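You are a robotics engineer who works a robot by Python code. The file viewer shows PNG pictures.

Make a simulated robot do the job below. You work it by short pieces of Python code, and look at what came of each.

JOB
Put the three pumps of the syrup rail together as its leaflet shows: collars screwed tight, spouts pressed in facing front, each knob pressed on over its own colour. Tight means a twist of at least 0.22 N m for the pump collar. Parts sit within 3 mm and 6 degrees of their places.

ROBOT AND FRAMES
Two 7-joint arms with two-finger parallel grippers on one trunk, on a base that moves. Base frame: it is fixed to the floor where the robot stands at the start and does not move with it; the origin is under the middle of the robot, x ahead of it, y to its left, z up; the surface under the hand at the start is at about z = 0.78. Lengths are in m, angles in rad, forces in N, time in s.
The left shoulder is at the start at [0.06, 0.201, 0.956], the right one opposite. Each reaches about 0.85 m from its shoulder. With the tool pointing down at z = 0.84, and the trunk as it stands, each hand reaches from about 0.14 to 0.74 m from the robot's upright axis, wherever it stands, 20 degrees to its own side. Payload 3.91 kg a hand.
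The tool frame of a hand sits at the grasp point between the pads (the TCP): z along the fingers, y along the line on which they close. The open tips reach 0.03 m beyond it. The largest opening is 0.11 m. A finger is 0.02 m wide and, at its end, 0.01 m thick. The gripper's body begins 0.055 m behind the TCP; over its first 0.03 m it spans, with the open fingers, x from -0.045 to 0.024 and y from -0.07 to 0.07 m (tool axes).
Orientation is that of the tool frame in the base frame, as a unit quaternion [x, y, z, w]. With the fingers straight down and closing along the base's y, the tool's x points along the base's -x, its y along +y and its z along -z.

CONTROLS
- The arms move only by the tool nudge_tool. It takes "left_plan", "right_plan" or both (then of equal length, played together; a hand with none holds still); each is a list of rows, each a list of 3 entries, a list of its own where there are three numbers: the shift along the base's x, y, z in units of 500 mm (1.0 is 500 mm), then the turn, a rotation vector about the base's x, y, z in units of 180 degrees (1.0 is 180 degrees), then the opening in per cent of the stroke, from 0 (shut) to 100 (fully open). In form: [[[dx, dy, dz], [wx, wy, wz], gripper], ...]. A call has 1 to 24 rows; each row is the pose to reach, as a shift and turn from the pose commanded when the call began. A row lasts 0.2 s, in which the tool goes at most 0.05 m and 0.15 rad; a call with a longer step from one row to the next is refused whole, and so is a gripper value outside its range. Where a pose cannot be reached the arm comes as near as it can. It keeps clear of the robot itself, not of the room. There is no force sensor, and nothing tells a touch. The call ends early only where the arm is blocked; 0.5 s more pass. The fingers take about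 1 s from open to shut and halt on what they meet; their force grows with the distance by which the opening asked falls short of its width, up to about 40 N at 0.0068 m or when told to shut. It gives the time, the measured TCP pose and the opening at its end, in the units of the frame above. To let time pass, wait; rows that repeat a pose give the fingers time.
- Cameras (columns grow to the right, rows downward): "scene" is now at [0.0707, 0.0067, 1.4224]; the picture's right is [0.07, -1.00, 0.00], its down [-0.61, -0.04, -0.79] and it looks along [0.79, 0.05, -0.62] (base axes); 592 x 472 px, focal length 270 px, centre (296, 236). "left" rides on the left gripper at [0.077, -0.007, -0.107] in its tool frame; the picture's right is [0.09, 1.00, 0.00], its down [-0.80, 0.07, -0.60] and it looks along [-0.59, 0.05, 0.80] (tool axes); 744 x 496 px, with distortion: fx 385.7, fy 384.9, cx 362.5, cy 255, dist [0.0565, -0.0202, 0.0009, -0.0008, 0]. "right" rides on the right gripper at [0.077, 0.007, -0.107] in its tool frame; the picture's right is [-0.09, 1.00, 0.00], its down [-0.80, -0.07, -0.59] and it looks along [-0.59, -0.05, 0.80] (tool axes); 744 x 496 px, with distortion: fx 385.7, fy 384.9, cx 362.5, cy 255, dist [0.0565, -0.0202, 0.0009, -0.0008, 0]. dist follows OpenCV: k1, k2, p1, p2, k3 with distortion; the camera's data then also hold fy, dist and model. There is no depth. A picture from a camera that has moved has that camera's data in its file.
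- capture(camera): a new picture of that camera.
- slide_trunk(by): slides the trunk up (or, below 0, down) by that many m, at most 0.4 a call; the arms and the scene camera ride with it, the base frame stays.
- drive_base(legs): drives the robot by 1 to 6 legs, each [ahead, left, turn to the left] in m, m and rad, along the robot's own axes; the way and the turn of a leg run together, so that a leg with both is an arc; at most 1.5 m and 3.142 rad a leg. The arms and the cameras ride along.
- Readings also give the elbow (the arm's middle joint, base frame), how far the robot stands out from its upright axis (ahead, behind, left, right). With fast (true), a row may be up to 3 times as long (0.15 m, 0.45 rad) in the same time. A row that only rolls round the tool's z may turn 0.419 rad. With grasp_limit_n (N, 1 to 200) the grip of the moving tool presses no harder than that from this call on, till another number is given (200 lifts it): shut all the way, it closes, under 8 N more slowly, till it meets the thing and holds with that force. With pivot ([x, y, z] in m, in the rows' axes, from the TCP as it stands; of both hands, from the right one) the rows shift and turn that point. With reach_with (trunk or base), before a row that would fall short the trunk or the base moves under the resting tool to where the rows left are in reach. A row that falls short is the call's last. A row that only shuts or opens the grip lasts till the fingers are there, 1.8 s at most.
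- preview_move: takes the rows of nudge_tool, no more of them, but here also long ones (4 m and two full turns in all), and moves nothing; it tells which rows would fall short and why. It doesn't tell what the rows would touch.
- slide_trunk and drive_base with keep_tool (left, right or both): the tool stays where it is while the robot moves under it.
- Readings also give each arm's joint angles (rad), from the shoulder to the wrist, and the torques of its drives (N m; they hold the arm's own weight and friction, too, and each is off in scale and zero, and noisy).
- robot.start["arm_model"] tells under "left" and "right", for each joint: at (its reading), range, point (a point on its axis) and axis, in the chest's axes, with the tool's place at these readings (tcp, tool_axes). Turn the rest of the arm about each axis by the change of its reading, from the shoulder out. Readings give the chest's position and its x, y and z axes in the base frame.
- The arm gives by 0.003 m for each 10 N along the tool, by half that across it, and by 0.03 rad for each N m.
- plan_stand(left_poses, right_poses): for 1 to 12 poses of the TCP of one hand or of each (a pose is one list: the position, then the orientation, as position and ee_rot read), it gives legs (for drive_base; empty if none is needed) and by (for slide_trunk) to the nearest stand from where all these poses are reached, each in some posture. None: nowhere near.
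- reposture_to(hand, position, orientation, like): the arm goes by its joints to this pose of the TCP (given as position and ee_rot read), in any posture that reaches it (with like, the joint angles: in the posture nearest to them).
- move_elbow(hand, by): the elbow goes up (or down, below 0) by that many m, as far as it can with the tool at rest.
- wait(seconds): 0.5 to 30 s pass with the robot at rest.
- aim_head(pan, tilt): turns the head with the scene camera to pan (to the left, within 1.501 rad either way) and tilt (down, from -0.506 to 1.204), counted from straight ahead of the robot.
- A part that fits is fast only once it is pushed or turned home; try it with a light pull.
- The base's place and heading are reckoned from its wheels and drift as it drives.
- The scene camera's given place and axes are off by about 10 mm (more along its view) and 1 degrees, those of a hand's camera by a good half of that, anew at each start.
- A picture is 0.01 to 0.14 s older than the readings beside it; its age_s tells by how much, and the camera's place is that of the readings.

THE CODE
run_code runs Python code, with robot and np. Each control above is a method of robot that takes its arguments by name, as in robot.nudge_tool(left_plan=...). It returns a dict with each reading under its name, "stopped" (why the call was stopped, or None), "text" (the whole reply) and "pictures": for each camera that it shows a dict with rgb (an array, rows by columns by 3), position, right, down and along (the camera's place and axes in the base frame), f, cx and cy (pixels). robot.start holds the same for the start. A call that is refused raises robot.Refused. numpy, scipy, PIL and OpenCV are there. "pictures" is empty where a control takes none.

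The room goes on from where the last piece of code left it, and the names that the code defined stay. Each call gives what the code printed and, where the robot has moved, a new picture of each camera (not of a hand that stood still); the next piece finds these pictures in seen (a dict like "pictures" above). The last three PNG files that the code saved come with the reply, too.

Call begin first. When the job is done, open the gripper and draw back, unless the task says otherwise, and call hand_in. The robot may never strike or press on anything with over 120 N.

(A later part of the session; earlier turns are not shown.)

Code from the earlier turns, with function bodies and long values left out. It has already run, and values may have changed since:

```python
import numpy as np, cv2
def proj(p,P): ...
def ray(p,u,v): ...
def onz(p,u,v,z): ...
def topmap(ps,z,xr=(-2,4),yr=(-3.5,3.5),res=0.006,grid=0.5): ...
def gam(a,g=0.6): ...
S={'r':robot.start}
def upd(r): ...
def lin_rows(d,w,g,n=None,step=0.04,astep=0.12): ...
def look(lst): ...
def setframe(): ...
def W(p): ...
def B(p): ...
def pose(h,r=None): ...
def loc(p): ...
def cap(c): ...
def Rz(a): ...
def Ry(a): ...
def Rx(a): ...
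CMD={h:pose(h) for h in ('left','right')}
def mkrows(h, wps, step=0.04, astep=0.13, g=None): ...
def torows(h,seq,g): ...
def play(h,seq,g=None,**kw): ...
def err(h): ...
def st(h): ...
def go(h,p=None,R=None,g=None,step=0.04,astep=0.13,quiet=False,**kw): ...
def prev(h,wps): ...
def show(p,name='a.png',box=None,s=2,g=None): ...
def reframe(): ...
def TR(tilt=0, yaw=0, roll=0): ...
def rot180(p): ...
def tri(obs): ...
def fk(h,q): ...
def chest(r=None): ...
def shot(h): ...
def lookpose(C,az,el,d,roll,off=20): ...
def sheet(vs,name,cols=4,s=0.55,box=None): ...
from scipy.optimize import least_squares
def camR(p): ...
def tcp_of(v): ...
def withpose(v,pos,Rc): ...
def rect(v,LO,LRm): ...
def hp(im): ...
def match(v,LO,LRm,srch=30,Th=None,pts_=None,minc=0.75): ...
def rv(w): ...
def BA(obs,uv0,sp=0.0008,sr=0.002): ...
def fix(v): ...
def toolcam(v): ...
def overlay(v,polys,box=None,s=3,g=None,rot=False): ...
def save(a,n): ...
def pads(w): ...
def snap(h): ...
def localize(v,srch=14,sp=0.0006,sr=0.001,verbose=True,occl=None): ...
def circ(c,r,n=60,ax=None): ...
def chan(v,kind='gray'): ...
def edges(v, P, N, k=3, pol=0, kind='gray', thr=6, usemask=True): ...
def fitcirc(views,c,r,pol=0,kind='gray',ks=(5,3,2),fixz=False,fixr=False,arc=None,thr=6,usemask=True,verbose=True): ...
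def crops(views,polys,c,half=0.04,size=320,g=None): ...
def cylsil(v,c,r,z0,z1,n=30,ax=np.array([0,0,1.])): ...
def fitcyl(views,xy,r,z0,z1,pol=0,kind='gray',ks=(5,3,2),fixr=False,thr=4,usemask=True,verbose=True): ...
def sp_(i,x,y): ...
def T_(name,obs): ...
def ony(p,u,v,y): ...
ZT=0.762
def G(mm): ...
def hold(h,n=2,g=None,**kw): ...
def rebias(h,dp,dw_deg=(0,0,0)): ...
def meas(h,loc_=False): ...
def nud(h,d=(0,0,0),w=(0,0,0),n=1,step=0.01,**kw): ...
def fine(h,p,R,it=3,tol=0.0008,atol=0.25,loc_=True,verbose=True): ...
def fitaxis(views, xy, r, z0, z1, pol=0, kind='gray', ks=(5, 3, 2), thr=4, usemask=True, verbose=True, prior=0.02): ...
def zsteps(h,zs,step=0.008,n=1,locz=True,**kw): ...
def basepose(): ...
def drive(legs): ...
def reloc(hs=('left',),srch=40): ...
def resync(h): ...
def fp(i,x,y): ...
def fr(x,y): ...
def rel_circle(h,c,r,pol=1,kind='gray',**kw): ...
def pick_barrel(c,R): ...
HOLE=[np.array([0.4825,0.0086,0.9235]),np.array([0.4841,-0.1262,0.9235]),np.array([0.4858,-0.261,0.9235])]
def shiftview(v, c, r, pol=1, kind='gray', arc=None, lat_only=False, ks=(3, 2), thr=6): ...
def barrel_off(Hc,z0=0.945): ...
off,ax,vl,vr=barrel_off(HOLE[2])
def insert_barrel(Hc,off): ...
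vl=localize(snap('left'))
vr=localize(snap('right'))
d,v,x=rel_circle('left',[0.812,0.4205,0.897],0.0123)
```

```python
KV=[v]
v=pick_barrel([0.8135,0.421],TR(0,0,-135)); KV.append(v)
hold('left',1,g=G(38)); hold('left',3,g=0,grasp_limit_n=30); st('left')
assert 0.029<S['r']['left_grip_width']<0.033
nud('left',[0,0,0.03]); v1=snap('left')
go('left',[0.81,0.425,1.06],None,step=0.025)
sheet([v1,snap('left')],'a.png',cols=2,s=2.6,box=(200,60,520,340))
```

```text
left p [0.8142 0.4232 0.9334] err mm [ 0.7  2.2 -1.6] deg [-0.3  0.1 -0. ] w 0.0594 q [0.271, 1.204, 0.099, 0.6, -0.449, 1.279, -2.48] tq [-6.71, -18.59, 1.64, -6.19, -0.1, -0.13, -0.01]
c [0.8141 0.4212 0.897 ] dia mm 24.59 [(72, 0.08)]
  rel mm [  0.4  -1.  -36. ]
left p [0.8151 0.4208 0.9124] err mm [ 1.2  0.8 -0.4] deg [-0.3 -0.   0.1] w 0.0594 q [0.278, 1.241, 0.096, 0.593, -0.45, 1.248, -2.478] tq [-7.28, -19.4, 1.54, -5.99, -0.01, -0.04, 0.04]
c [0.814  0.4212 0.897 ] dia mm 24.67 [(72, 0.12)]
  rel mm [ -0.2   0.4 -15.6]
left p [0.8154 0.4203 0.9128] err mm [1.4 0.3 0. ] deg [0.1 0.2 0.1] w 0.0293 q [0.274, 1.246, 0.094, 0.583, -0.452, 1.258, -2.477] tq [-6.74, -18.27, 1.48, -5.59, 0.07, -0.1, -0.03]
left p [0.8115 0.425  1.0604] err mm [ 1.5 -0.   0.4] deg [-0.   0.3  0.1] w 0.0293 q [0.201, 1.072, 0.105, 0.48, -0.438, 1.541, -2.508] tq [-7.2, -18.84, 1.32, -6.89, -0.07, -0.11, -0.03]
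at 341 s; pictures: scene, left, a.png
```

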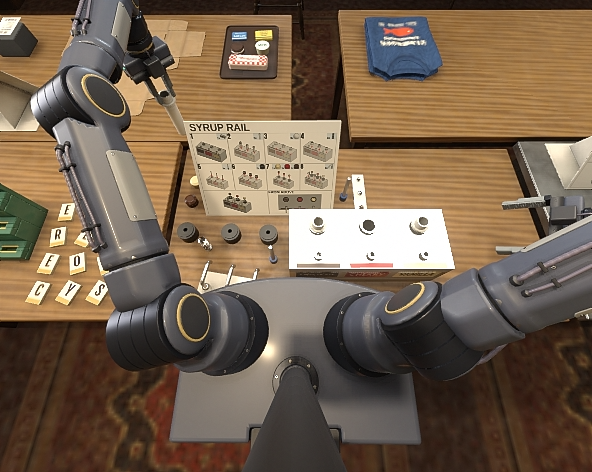

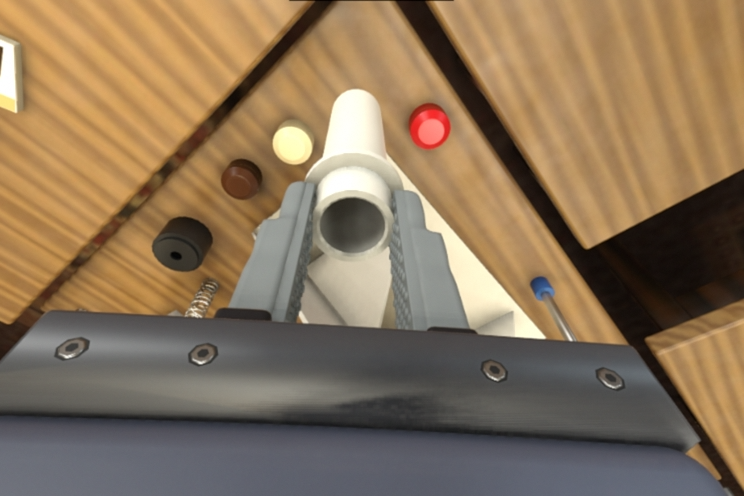

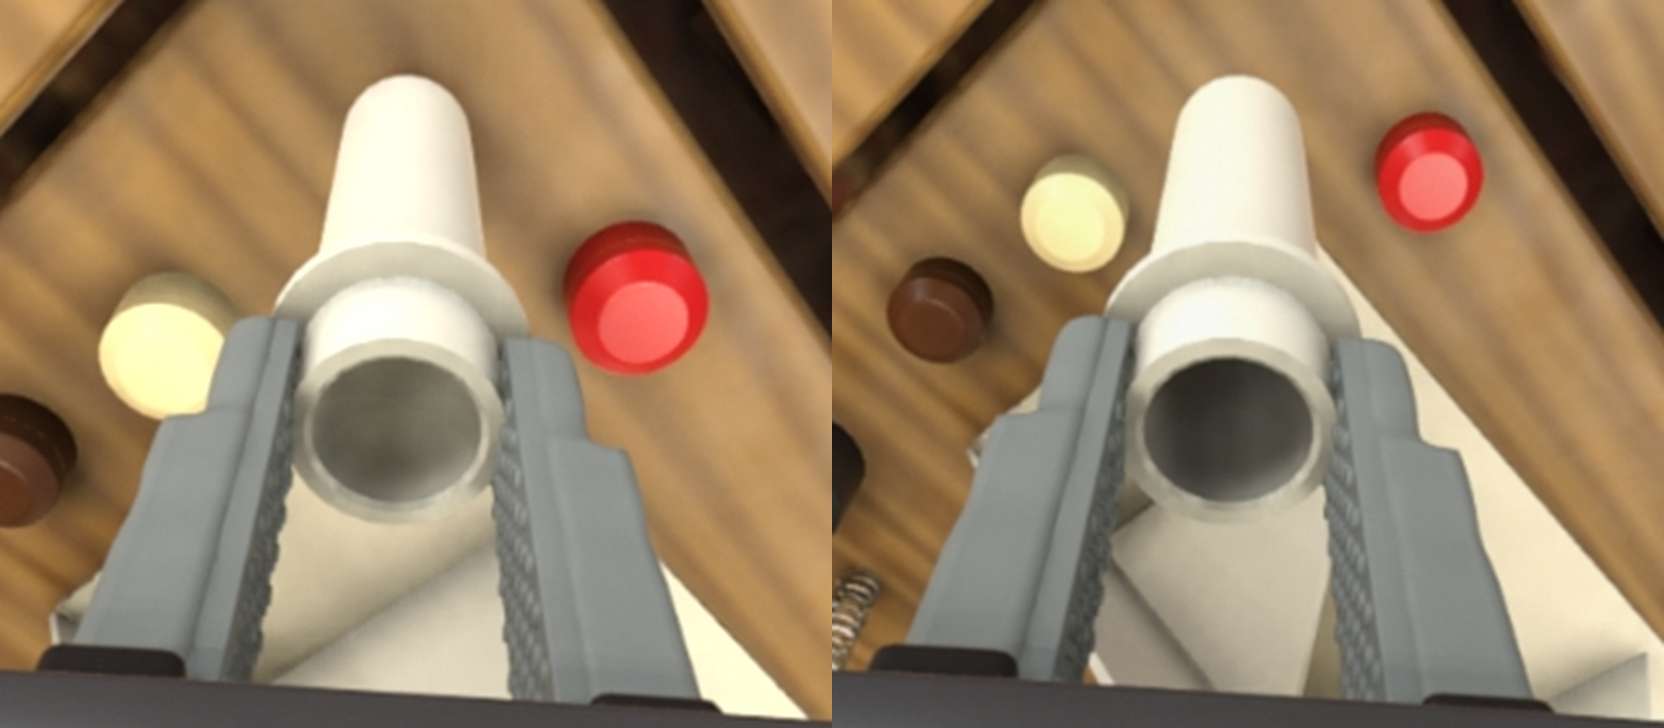

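```python
KV+= [v1,snap('left')]
go('left',[0.78,0.445,1.09],TR(0,0,-100),step=0.03); go('left',[0.55,0.445,1.12],TR(0,0,-40),step=0.03)
go('right',[0.44,-0.29,1.04],TR(43,68))
go('left',[0.50,0.1,1.14],TR(0,0,-20),step=0.03)
go('left',[HOLE[1][0],HOLE[1][1],1.13],None,step=0.03)
go('left',[HOLE[1][0],HOLE[1][1],1.085],None,step=0.015); hold('left')
off,ax,vl,vr=barrel_off(HOLE[1])
```

```text
left p [0.7806 0.4455 1.0908] err mm [0.6 0.5 0.8] deg [ 0.1 -0.1  0. ] w 0.0293 q [0.209, 0.909, 0.028, 0.674, -0.368, 1.491, -1.923] tq [-6.84, -17.25, 1.23, -7.39, -0.11, 0.04, 0.0]
left p [0.5494 0.448  1.1224] err mm [-0.6  3.   2.4] deg [ 0.2 -0.2  0.2] w 0.0293 q [0.154, 0.175, -0.178, 1.723, -0.332, 1.147, -0.901] tq [-3.44, -8.58, 2.47, -6.65, 0.01, 0.08, -0.07]
right p [ 0.439  -0.2897  1.0401] err mm [-1.   0.3  0.1] deg [ 0.4 -0.   0.1] w 0.1099 q [0.607, 0.19, -0.403, 2.065, 0.545, 1.14, -2.536] tq [-2.01, -7.48, 0.93, -2.68, 0.28, 0.9, -0.06]
left p [0.5016 0.1008 1.141 ] err mm [1.6 0.8 1. ] deg [-0.   0.1  0.1] w 0.0293 q [-0.518, 0.349, 0.175, 1.855, -0.351, 1.192, 0.511] tq [-2.79, -7.76, 2.64, -6.07, 0.08, -0.13, -0.06]
left p [ 0.4882 -0.1254  1.1289] err mm [ 4.1  0.8 -1.1] deg [0.1 0.1 0.1] w 0.0293 q [-0.876, 0.864, 0.22, 1.319, -0.351, 1.3, 0.846] tq [-3.38, -14.01, 2.52, -6.53, 0.04, -0.11, -0.03]
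left p [ 0.4863 -0.125   1.0865] err mm [2.2 1.2 1.5] deg [-0.   0.1  0.1] w 0.0293 q [-0.867, 0.908, 0.202, 1.396, -0.368, 1.182, 0.866] tq [-3.75, -14.54, 2.52, -6.41, 0.02, 0.02, 0.02]
loc n 46 d mm [-0.11 -0.69 -0.78] deg [ 0.01  0.07 -0.05] res 0.05
loc n 62 d mm [-0.07 -0.16  0.38] deg [-0.    0.02 -0.04] res 0.09
  view shift mm [-0.14 -0.14  0.  ]
  view shift mm [ 0.01 -0.17  0.  ]
axis xy [ 0.4841 -0.127 ] tilt deg [0.13 0.08] dia 31.66 [(40, 0.11), (40, 0.09), (40, 0.11), (32, 0.37)]
off mm [ 0.05 -0.77] tcp [ 0.4846 -0.1267  1.0861]
at 352 s; pictures: scene, right, left, a.png
```

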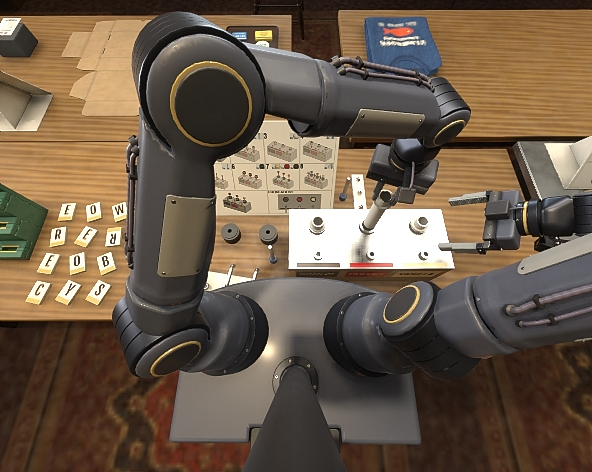

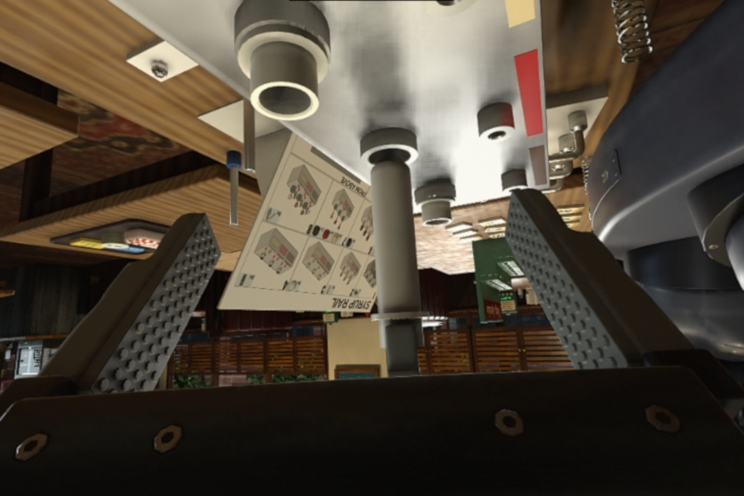

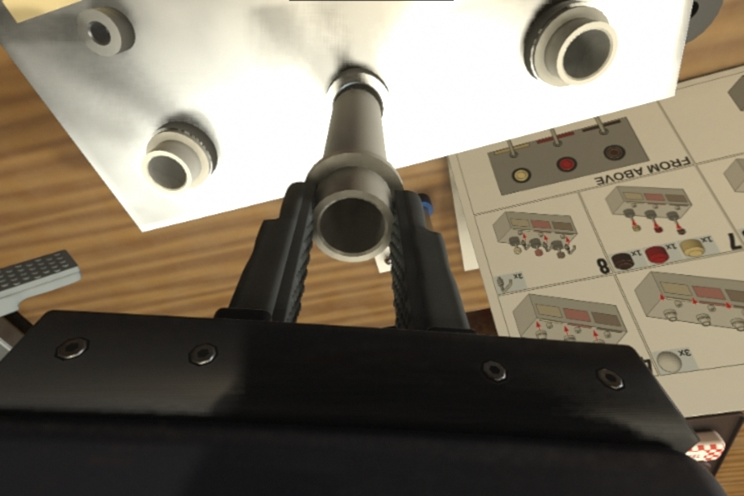

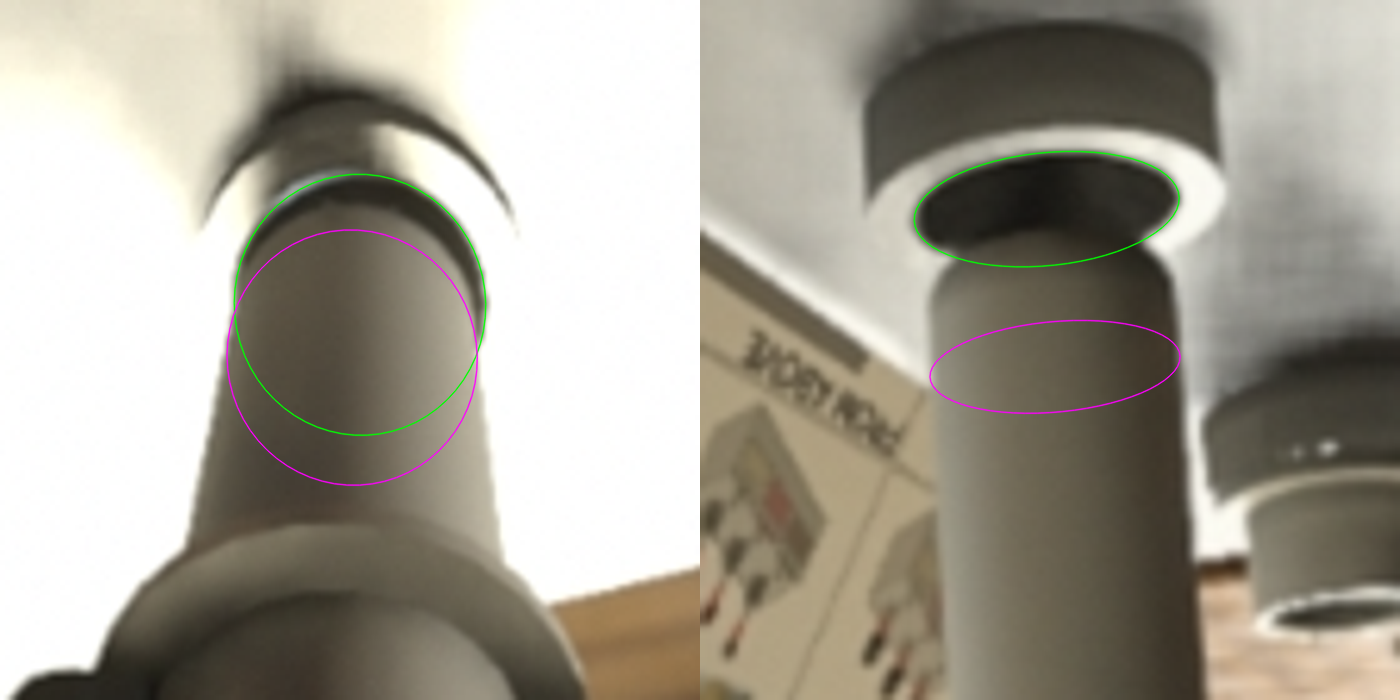

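```python
insert_barrel(HOLE[1],off)
```

```text
cmd z 1.0600 meas [ 0.4847 -0.1249  1.0595] lag mm -0.5 n 0 tq [-3.62, -14.17, 2.41, -6.54, 0.07, 0.03, -0.06] w 0.0293
cmd z 1.0300 meas [ 0.486  -0.1243  1.0307] lag mm 0.7 n 0 tq [-3.47, -15.11, 2.4, -5.79, -0.01, -0.1, -0.02] w 0.0293
cmd z 1.0000 meas [ 0.4848 -0.1245  1.0003] lag mm 0.3 n 0 tq [-3.89, -14.59, 2.28, -5.82, -0.02, -0.1, -0.02] w 0.0293
cmd z 0.9750 meas [ 0.4847 -0.1243  0.976 ] lag mm 1.0 n 0 tq [-3.76, -15.69, 2.3, -5.14, -0.03, 0.07, 0.02] w 0.0293
cmd z 0.9650 meas [ 0.4834 -0.1244  0.9662] lag mm 1.2 n 0 tq [-4.2, -14.95, 2.49, -4.51, 0.27, 0.36, -0.04] w 0.0293
cmd z 0.9605 meas [ 0.4839 -0.1255  0.9622] lag mm 1.7 n 0 tq [-3.87, -13.89, 2.4, -4.71, 0.16, 0.1, -0.04] w 0.0294
cmd z 0.9580 meas [ 0.4842 -0.1253  0.9619] lag mm 3.9 n 0 tq [-3.39, -11.09, 0.65, -4.36, -0.21, -0.4, 0.0] w 0.0294
at 360 s; pictures: scene, left, a.png
```

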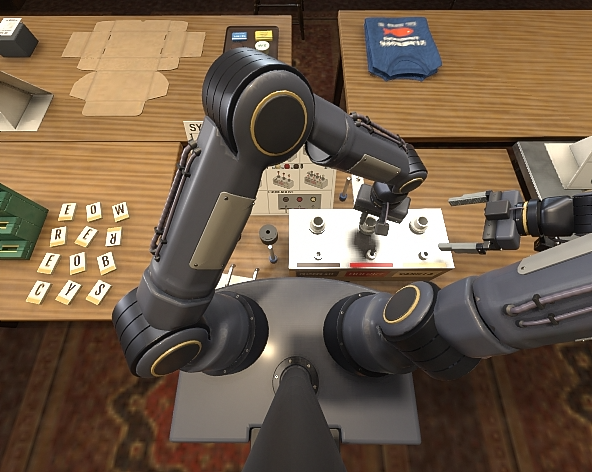

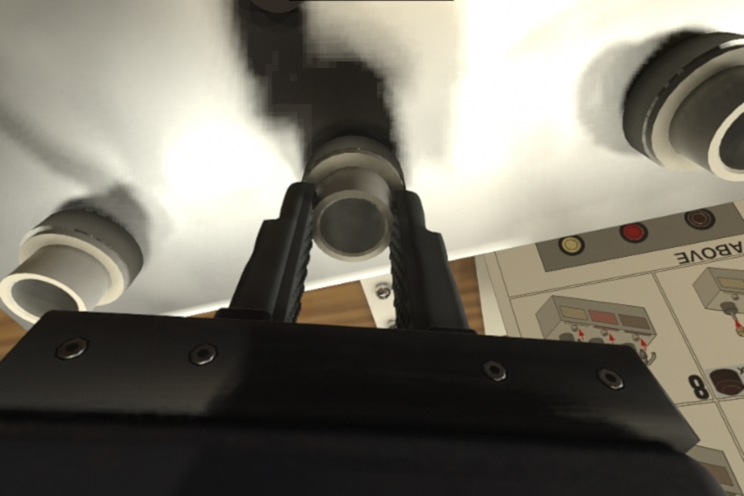

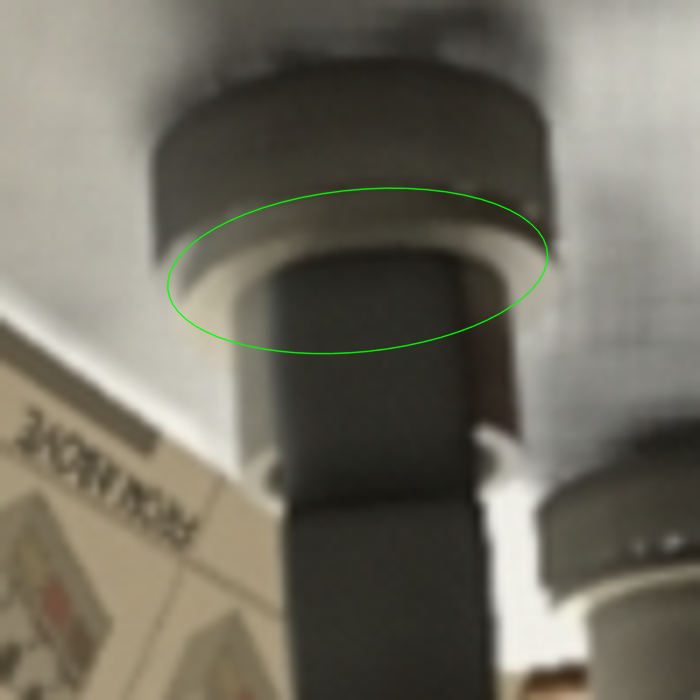

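```python
nud('left',[0,0,0.003]); hold('left',2,g=G(60)); nud('left',[0,0,0.08],step=0.025)
vl=localize(snap('left')); vr=localize(snap('right'))
BT2=fitcirc([vl,vr],[*HOLE[1][:2],0.947],0.0122,pol=1)
go('left',[0.5,0.1,1.12],TR(0,0,-20)); go('left',[0.5,0.35,1.12],TR(0,0,-20))
go('right',[0.52,-0.29,1.08],TR(25,60))
BV=[]
for p,R in [([0.63,-0.22,1.0],TR(10,60)),([0.66,-0.24,0.93],TR(20,90)),([0.70,-0.23,0.95],TR(10,120)),([0.66,-0.18,1.02],TR(0,0,90))]:
    go('right',p,R); BV.append(localize(snap('right')))
sheet(BV,'a.png',cols=2,s=1.1,box=(0,0,744,400))
```

```text
loc n 34 d mm [-0.75 -0.15 -0.1 ] deg [ 0.01  0.07 -0.01] res 0.08
loc n 62 d mm [-0.17 -0.22  0.35] deg [-0.    0.02 -0.04] res 0.1
c [ 0.4831 -0.1258  0.9473] dia mm 24.48 [(71, 0.11), (72, 0.31)]
left p [0.4993 0.0991 1.1191] err mm [-0.7 -0.9 -0.9] deg [0.1 0.1 0.1] w 0.0601 q [-0.525, 0.374, 0.154, 1.906, -0.363, 1.119, 0.525] tq [-3.34, -7.78, 1.93, -6.35, -0.11, 0.07, 0.03]
left p [0.5012 0.3526 1.1203] err mm [1.2 2.6 0.3] deg [-0.  -0.   0.2] w 0.0601 q [-0.065, 0.03, -0.131, 2.0, -0.384, 1.117, -0.246] tq [-3.11, -4.96, 2.64, -5.73, -0.12, -0.13, 0.02]
right p [ 0.5179 -0.2892  1.079 ] err mm [-2.1  0.8 -1. ] deg [ 0.  -0.2  0.3] w 0.1099 q [0.311, 0.112, -0.298, 1.941, 0.225, 0.946, -1.813] tq [-2.83, -7.33, 1.51, -3.54, 0.31, 0.06, -0.05]
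right p [ 0.6284 -0.2192  0.9989] err mm [-1.6  0.8 -1.1] deg [-0.3 -0.1  0.4] w 0.1099 q [-0.04, 0.538, -0.339, 1.751, -0.005, 0.742, -1.306] tq [-5.79, -9.8, 1.39, -3.87, 0.14, 0.05, -0.04]
loc n 12 d mm [ 0.63 -0.48  0.1 ] deg [-0.01 -0.01 -0.04] res 0.07
right p [ 0.6585 -0.2395  0.9309] err mm [-1.5  0.5  0.9] deg [ 0.1 -0.1  0.4] w 0.1099 q [0.33, 0.778, -0.056, 1.491, 0.054, 0.871, -1.981] tq [-7.89, -13.84, 1.97, -2.97, 0.18, 0.08, 0.03]
few 1
right p [ 0.6985 -0.2294  0.95  ] err mm [-1.5  0.6  0. ] deg [0.2 0.1 0.3] w 0.1099 q [0.182, 0.855, -0.075, 1.297, -0.176, 1.038, -2.222] tq [-7.42, -13.9, 2.08, -3.61, 0.01, 0.1, -0.02]
few 0
right p [ 0.6582 -0.1792  1.02  ] err mm [-1.8  0.8  0. ] deg [-0.1 -0.1 -0. ] w 0.1099 q [-0.173, 0.627, -0.288, 1.6, -0.23, 0.92, -1.491] tq [-6.23, -10.88, 1.34, -4.2, -0.02, 0.11, -0.05]
loc n 21 d mm [-1.48  0.19 -0.03] deg [0.02 0.04 0.03] res 0.11
at 374 s; pictures: scene, right, left, a.png
```

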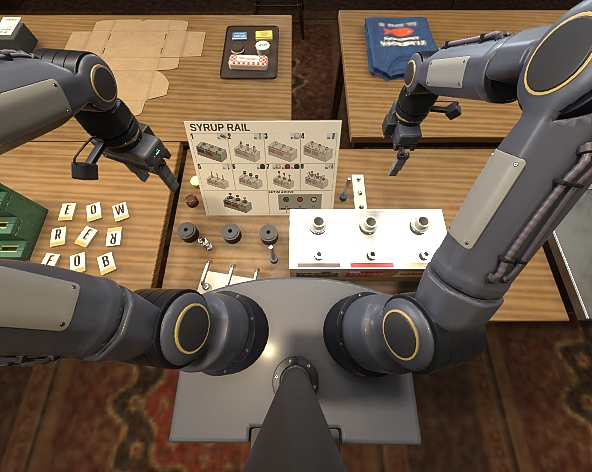

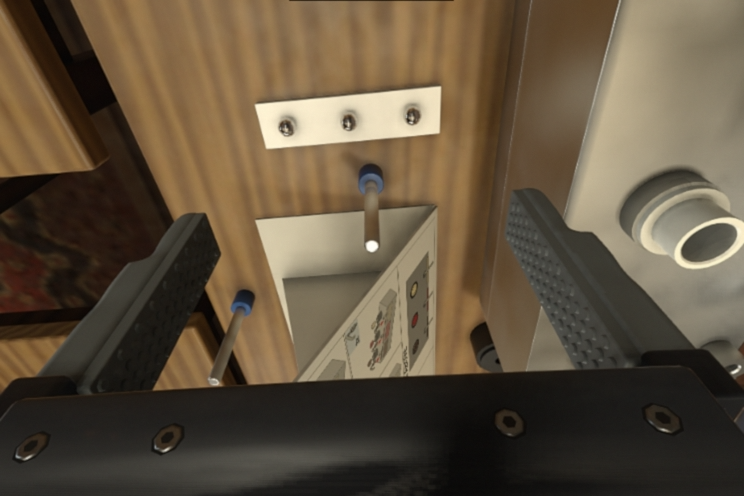

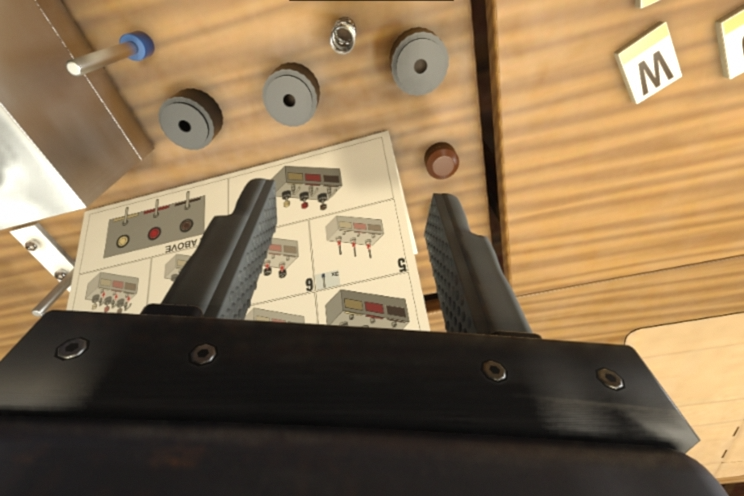

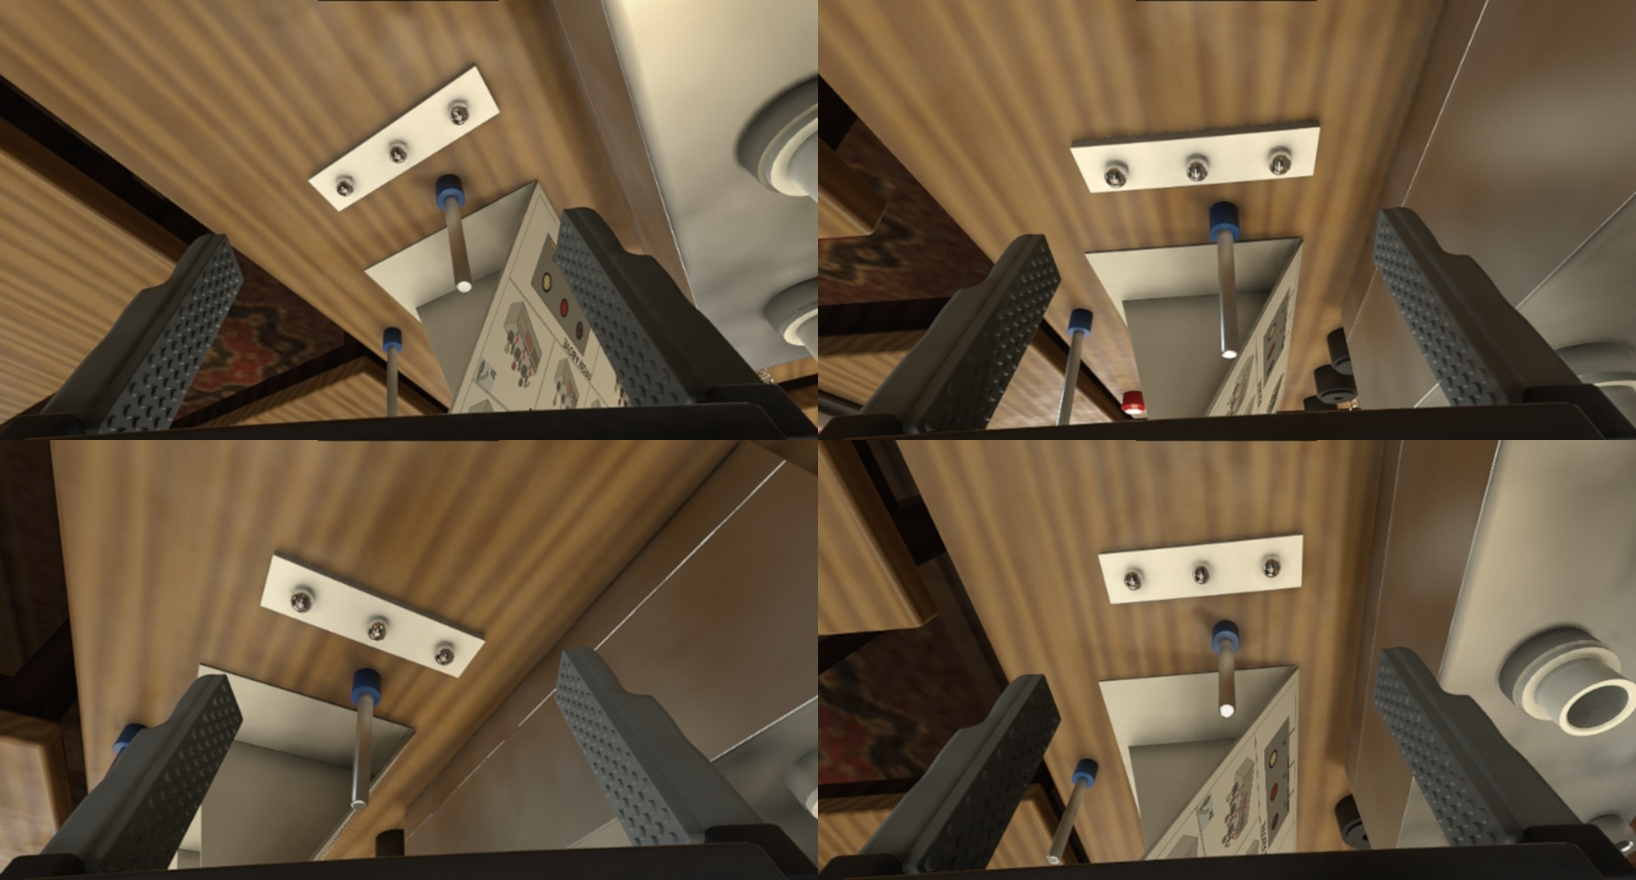

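```python
def bp(i,x,y): return (BV[i],(x-818*(i%2))/1.1,(y-440*(i//2))/1.1)
BL=[T_('ball1',[bp(0,459,114),bp(1,1279,165),bp(2,444,656),bp(3,1272,568)]),
T_('ball2',[bp(0,397,154),bp(1,1197,171),bp(2,377,631),bp(3,1201,575)]),
T_('ball3',[bp(0,345,188),bp(1,1115,177),bp(2,301,602),bp(3,1132,581)])]
T_('tray c1',[bp(0,500,112),bp(1,1313,175),bp(2,458,677),bp(3,1302,586)])
T_('tray c2',[bp(0,339,211),bp(1,1090,193),bp(2,261,606),bp(3,1112,603)])
PB=T_('piston B top',[bp(0,464,286),bp(1,1229,353),bp(2,359,804),bp(3,1226,711)])
T_('piston C top',[bp(3,1053,860),fp(3,422,604),fp(4,1347,517)])
print(fitcyl(BV,PB[:2],0.005,0.80,0.87,pol=0,ks=(2,2)))
print(fitcyl(BV,PB[:2],0.0105,0.765,0.778,pol=-1,kind='sat',ks=(3,2)))
def sph(v,c,r):
    return circ(c,r,ax=np.asarray(c)-v['position'])
ims=[]
for v in BV: ims+=crops([v],[sph(v,BL[1],0.006)],BL[1],0.018,400,0.8)
for v in BV: ims+=crops([v],[circ([*PB[:2],ZT],0.011),circ([*PB[:2],ZT+0.02],0.011)],[*PB[:2],0.775],0.03,400,0.6)
sheet(ims,'a.png',cols=4,s=1)
```

```text
ball1 [ 0.6172 -0.1504  0.7762] [[0.1, -0.0], [0.7, -0.2], [-0.6, 0.4], [-0.3, -0.5]]
ball2 [ 0.6722 -0.15    0.7766] [[0.4, -0.3], [-0.2, 0.7], [-0.9, -0.0], [0.4, -0.9]]
ball3 [ 0.7272 -0.1488  0.7755] [[-0.4, -0.3], [0.6, 0.6], [-1.2, -0.3], [0.8, -0.4]]
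tray c1 [ 0.5921 -0.1311  0.7681] [[0.1, -1.1], [0.1, 0.3], [-0.6, 0.5], [-0.2, -0.2]]
tray c2 [ 0.7503 -0.13    0.7695] [[-0.3, -0.3], [1.7, 0.4], [-0.7, -0.2], [-0.6, -0.2]]
piston B top [ 0.6574 -0.0927  0.8829] [[-0.2, -0.2], [0.6, 0.3], [-1.6, 0.4], [0.8, -0.9]]
piston C top [0.8237 0.058  0.8828] [[-0.8, -0.3], [0.3, 1.0], [-2.0, -0.0]]
xy [ 0.6571 -0.0943] dia 11.55 [(29, 0.36), (30, 0.25), (25, 0.16), (16, 0.38), (16, 0.51), (25, 0.87), (28, 0.35), (26, 0.63)]
[ 0.6571 -0.0943  0.0058]
xy [ 0.6576 -0.0946] dia 19.96 [(25, 1.13), (30, 0.38), (30, 0.21), (30, 0.25), (30, 0.16), (30, 0.26), (30, 0.87), (30, 0.28)]
[ 0.6576 -0.0946  0.01  ]
at 374 s; pictures: a.png
```

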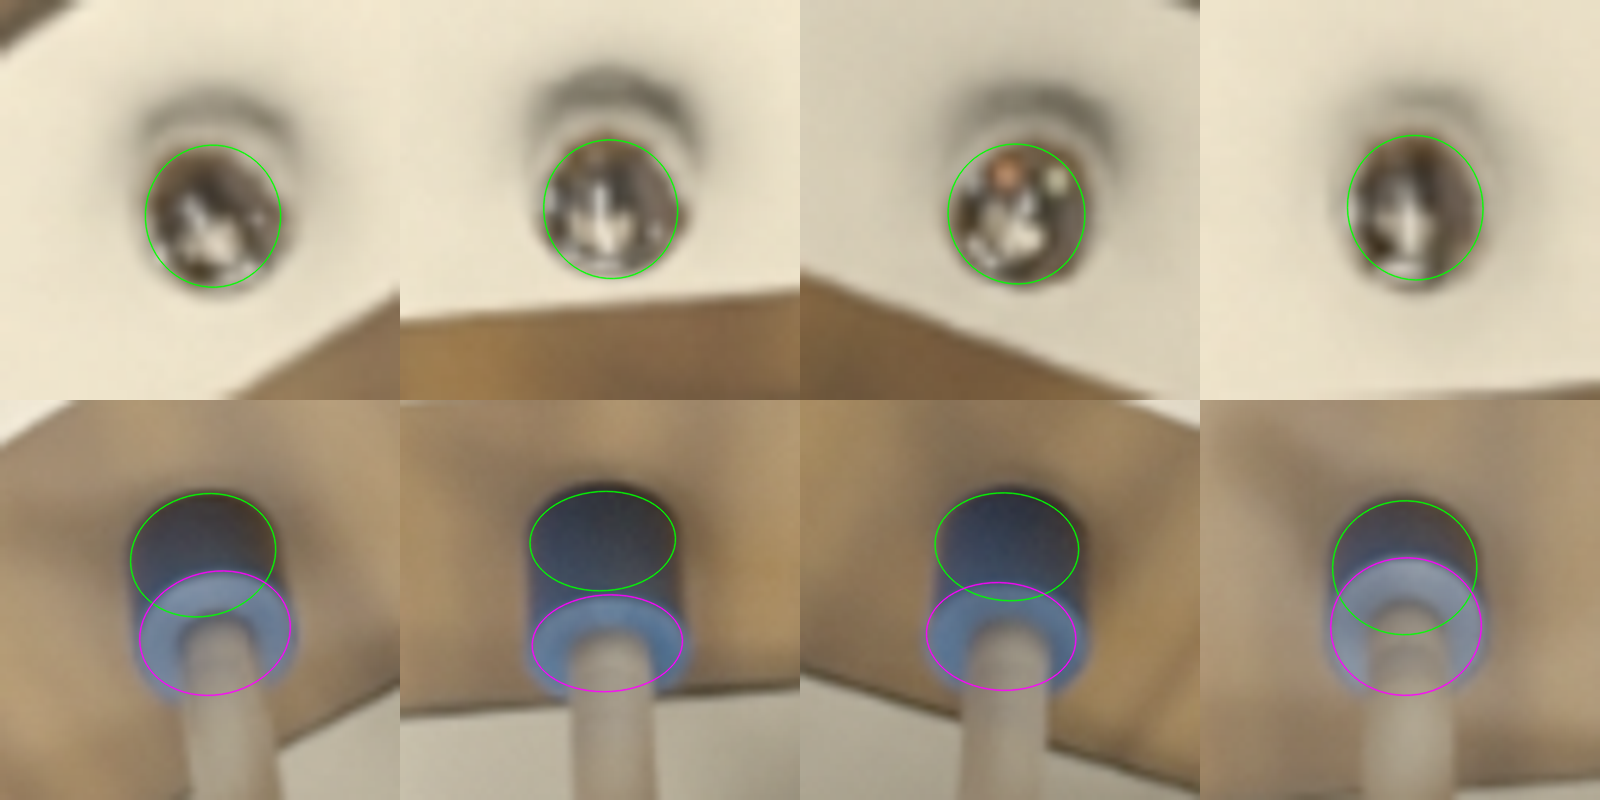

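```python
def fitball(views,c,r=0.0065,fixz=False,ks=(4,2.5,2),verbose=True):
    x=np.array(c,float); free=[0,1] if fixz else [0,1,2]
    for k in ks:
        E=[]
        for v in views:
            P=sph(v,x,r)[:-1]; N=(P-x)/r
            i,px,n=edges(v,P,N,k,1,'gray',8,False); E.append((v,N[i],px,n))
        def f(y,sep=False):
            z=x.copy(); z[free]=y
            o=[((proj(v,z+r*N)[0]-px)*n).sum(1) for v,N,px,n in E]
            return o if sep else np.concatenate(o)
        x[free]=least_squares(f,x[free],loss='cauchy',f_scale=0.5,x_scale=0.001).x
    if verbose: print('ball',x.round(4),[(len(e),round(float(np.median(abs(e))),2),round(float(np.median(e)),2)) for e in f(x[free],True)])
    return x
BL=[fitball(BV,b) for b in BL]
T_('rail back corner',[(BV[3],*proj(BV[3],[0.54,-0.2,0.91])[0])]*1+[(BV[0],*proj(BV[0],[0.54,-0.2,0.91])[0])]) if 0 else None
print('rail back edge',onz(BV[3],620,0,0.9115),onz(BV[3],570,210,0.9115))
RB=TR(6,90)
def tcp_for(c,R,zt): return np.asarray(c)-R[:,2]*zt
hold('right',1,g=G(30))
go('right',tcp_for(BL[2],RB,0.16),RB); 
go('right',tcp_for(BL[2],RB,0.07),RB,step=0.02); hold('right')
v=snap('right'); b=fitball([v],BL[2],fixz=True); print('in tool',(v['tR'].T@(b-v['tp'])*1000).round(1))
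save(overlay(v,[sph(v,b,0.0065)],(220,60,520,400),3,0.7),'a.png')
```

```text
ball [ 0.6172 -0.1501  0.7762] [(60, 0.49, 0.09), (60, 0.5, -0.1), (55, 0.63, 0.22), (59, 0.32, 0.2)]
ball [ 0.6719 -0.1495  0.7763] [(60, 0.51, 0.19), (60, 0.49, 0.28), (58, 0.55, 0.16), (60, 0.6, 0.43)]
ball [ 0.7269 -0.1492  0.7767] [(60, 0.43, 0.28), (53, 0.59, 0.29), (60, 0.38, 0.12), (60, 0.62, -0.15)]
rail back edge [ 0.5413 -0.2333  0.9115] [ 0.5374 -0.1293  0.9115]
right p [ 0.7251 -0.1663  0.9339] err mm [-1.8 -0.4 -1.9] deg [ 0.1 -0.   0. ] w 0.0305 q [-0.007, 0.927, -0.182, 1.319, -0.127, 0.88, -1.592] tq [-8.85, -14.43, 1.37, -3.76, 0.03, -0.09, 0.02]
right p [ 0.7263 -0.1556  0.8445] err mm [-0.6  1.  -1.8] deg [0.2 0.1 0. ] w 0.0305 q [0.028, 1.114, -0.192, 1.279, -0.105, 0.73, -1.606] tq [-9.35, -15.2, 0.96, -3.05, 0.04, -0.09, -0.02]
ball [ 0.7272 -0.1505  0.7767] [(60, 0.33, -0.07)]
in tool [ 0.2 -2.2 68.1]
at 379 s; pictures: scene, right, a.png
```

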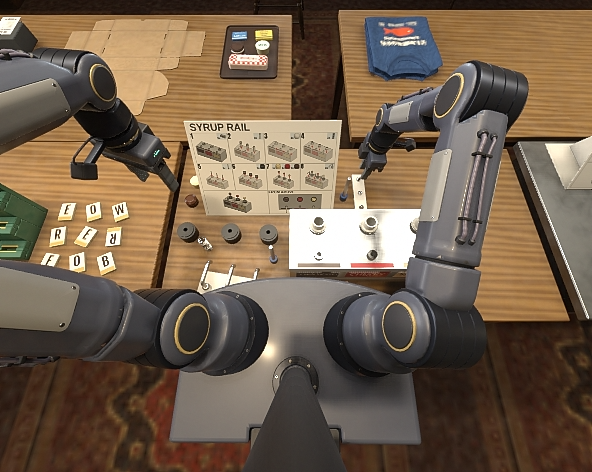

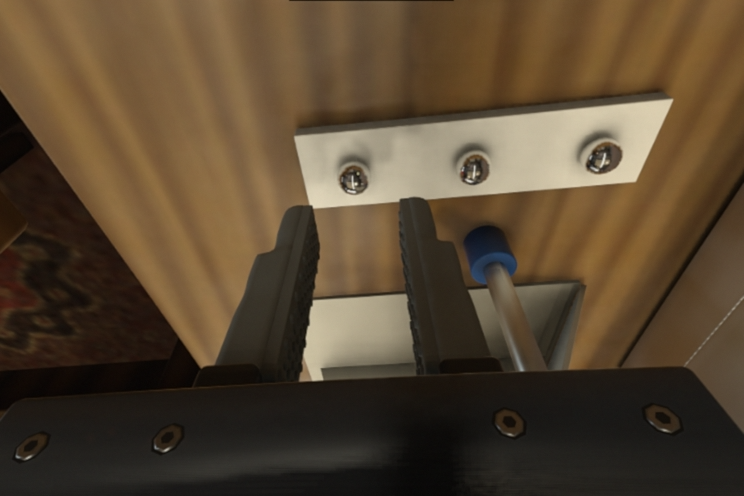

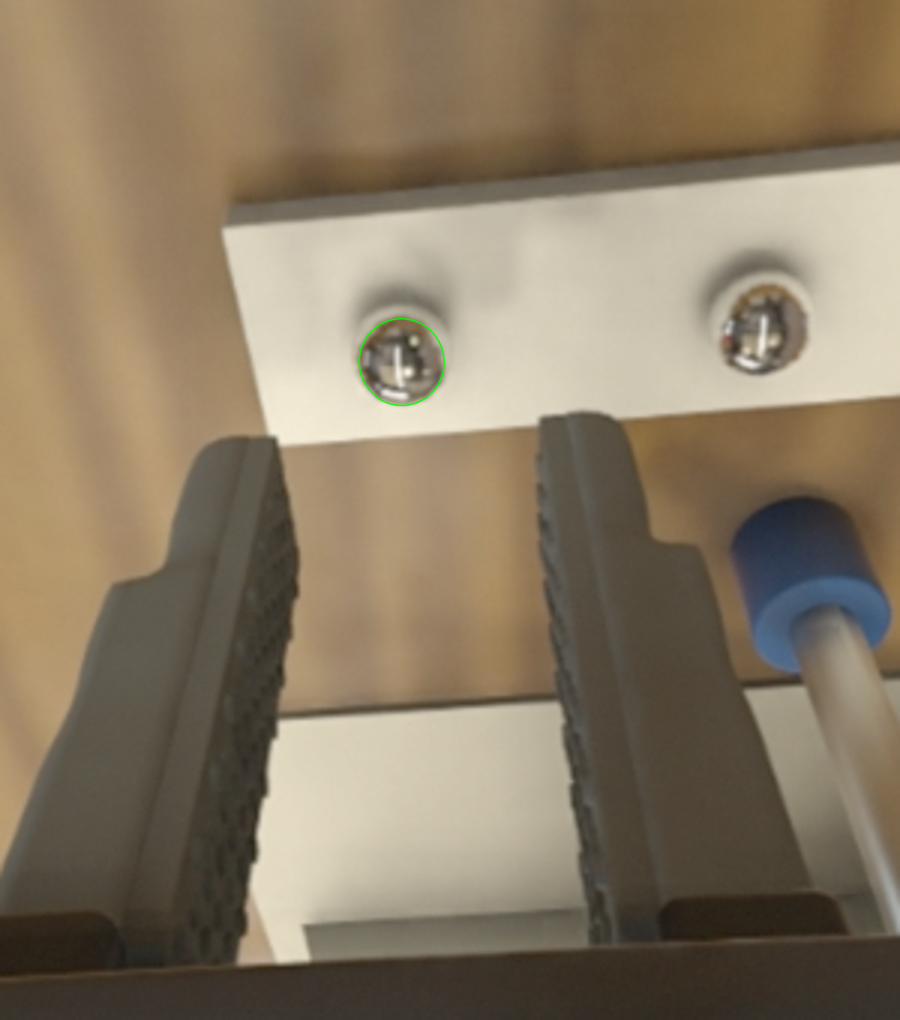

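```python
bs=[fitball([v],b,fixz=True) for b in BL]
ims=[]
for b in bs:
    ims+=crops([v],[sph(v,b,0.0065),circ([*b[:2],b[2]-0.0035],0.0077),circ([*b[:2],0.768],0.0077)],b,0.015,520,1.0)
    ims+=crops([v],[],b,0.015,520,1.3)
sheet([ims[0],ims[2],ims[4],ims[1],ims[3],ims[5]],'a.png',cols=3,s=1)
```

```text
ball [ 0.6178 -0.1516  0.7762] [(56, 0.45, 0.03)]
ball [ 0.6728 -0.1508  0.7763] [(57, 0.35, 0.07)]
ball [ 0.7272 -0.1505  0.7767] [(60, 0.33, -0.07)]
at 379 s; pictures: a.png
```

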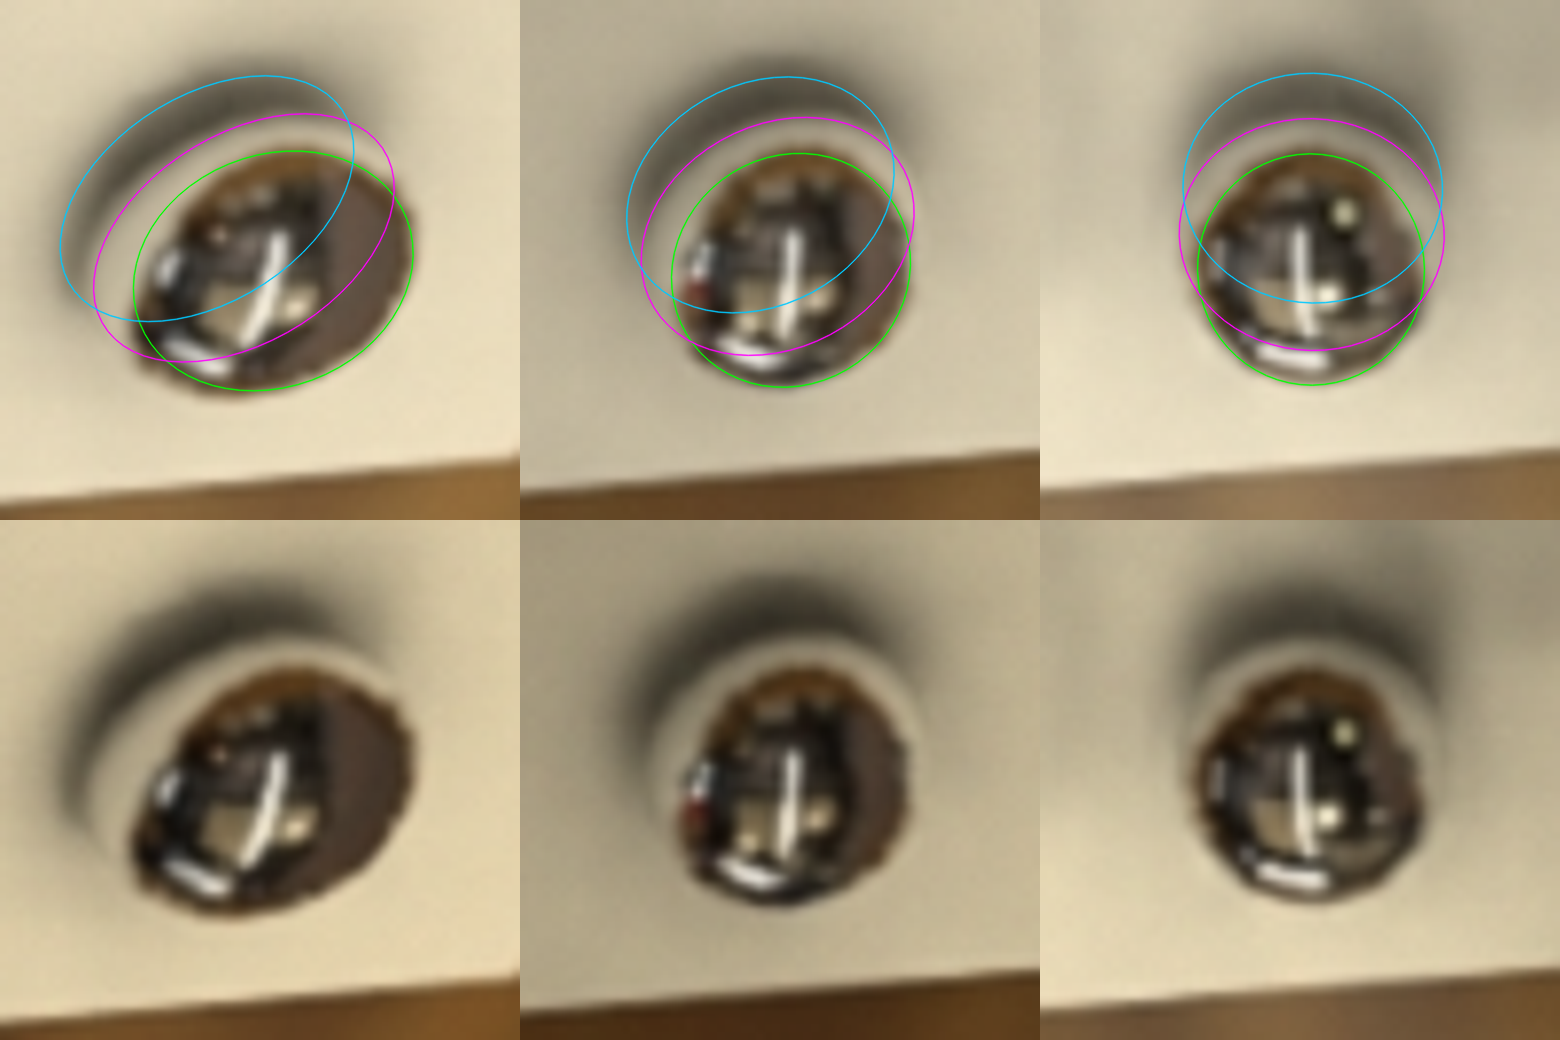

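```python
ZB=0.7764
def ball_rel(b):
    v=snap('right'); p,R=pose('right')
    dz=(p[2]-v['tp'][2])/2; v['position']=v['position']+[0,0,dz]; v['tp']=v['tp']+[0,0,dz]
    bb=fitball([v],[b[0],b[1],ZB],fixz=True,verbose=False); t=v['tR'].T@(bb-v['tp']); print(' ball in tool mm',(t*1000).round(1),'z readings',p[2].round(4),(v['tp'][2]-dz).round(4),'cmd',CMD['right'][0][2].round(4)); return t,v,bb
def servo_ball(b,zt,it=2):
    for i in range(it):
        t,v,b=ball_rel(b); e=v['tR']@(t-[0,0,zt])
        if i and np.abs(e).max()<0.0005: break
        assert np.abs(t[:2]).max()<0.006
        nud('right',e,step=0.01,n=2)
    return ball_rel(b)
t,v,b=servo_ball(BL[2],0.04,1)
hold('right',1,g=G(22))
t,v,b=servo_ball(b,0.027,2)
save(overlay(v,[sph(v,b,0.0065)],(260,140,480,330),5,0.7),'a.png')
```

```text
ball in tool mm [ 0.3 -2.2 67.9] z readings 0.8434 0.8444 cmd 0.8463
 ball in tool mm [ 0.4 -0.2 42.2] z readings 0.8182 0.8186 cmd 0.8186
 ball in tool mm [ 0.5 -0.1 42.4] z readings 0.8185 0.8188 cmd 0.8186
 ball in tool mm [-0.9  0.1 26.8] z readings 0.8033 0.8027 cmd 0.8032
 ball in tool mm [ 0.4 -0.3 27.1] z readings 0.803 0.8038 cmd 0.8035
at 382 s; pictures: scene, right, a.png
```

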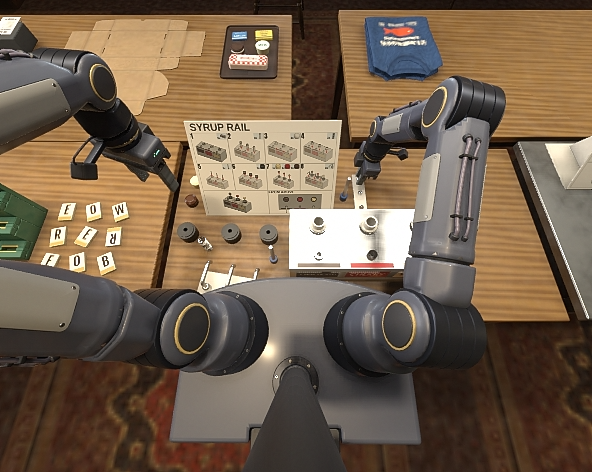

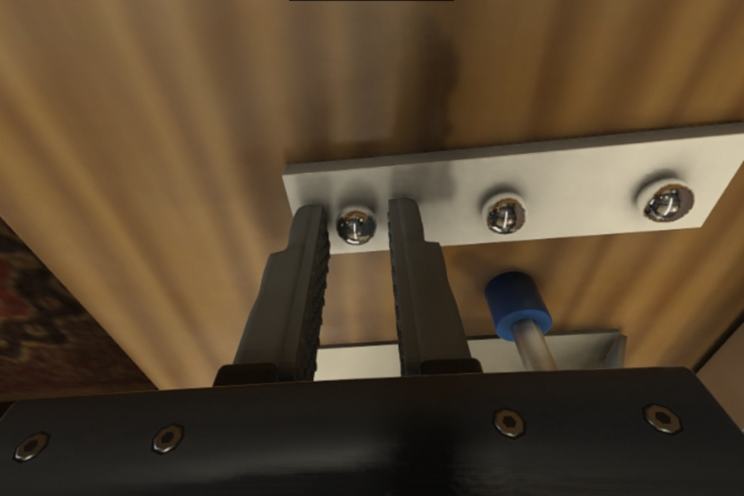

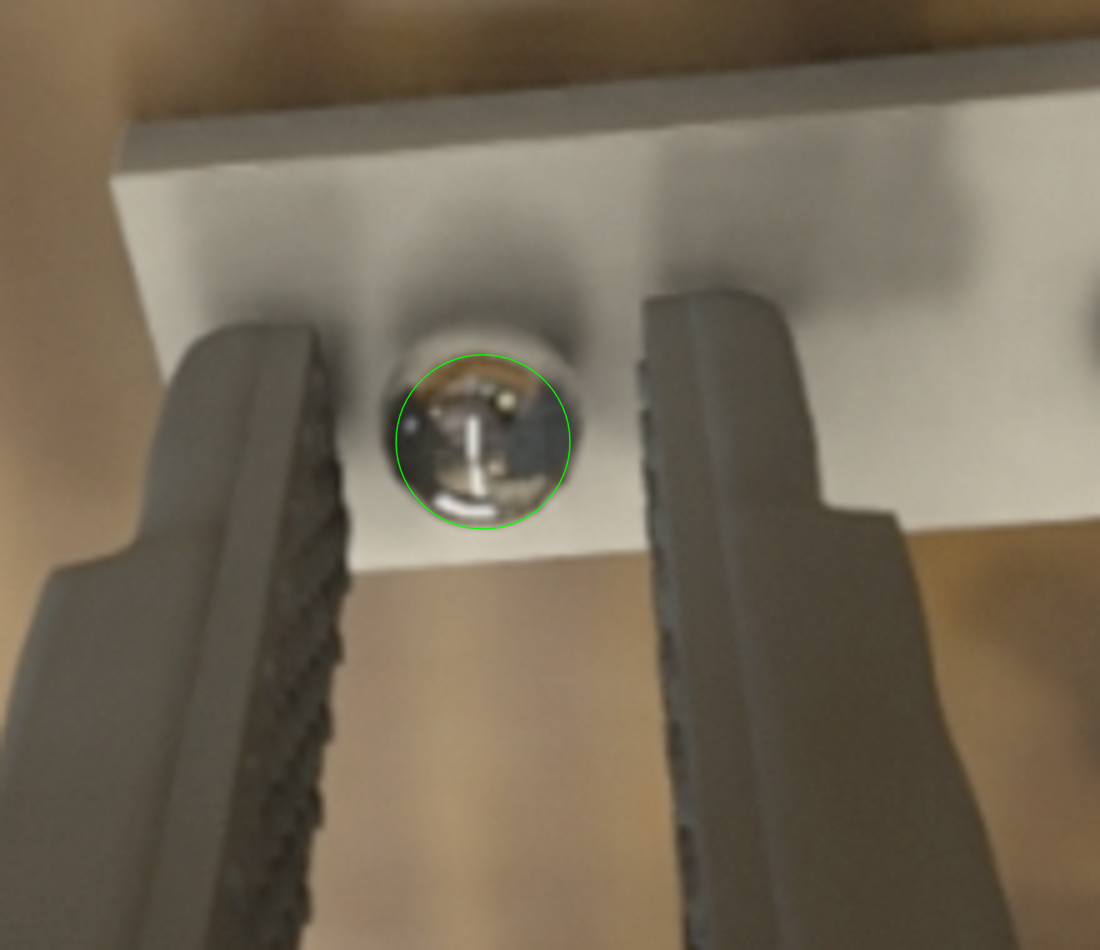

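```python
hold('right',4,g=0,grasp_limit_n=6); st('right'); va=snap('right')
nud('right',[0,0,0.004],step=0.002,n=2); st('right'); vb=snap('right')
sheet([gam(va['rgb'],0.7),gam(vb['rgb'],0.7)],'a.png',cols=2,s=3.2,box=(270,140,530,320))
```

```text
right p [ 0.7272 -0.1508  0.8032] err mm [-1.8  1.1 -0.3] deg [ 0.1 -0.   0. ] w 0.0151 q [0.054, 1.213, -0.187, 1.223, -0.112, 0.684, -1.6] tq [-8.98, -15.14, 1.24, -3.17, 0.04, 0.02, -0.01]
right p [ 0.7275 -0.1498  0.8066] err mm [-1.6  2.  -0.9] deg [ 0.1 -0.   0. ] w 0.0151 q [0.052, 1.208, -0.185, 1.223, -0.112, 0.689, -1.6] tq [-9.74, -15.82, 1.1, -2.98, 0.01, 0.02, 0.03]
at 386 s; pictures: scene, right, a.png
```

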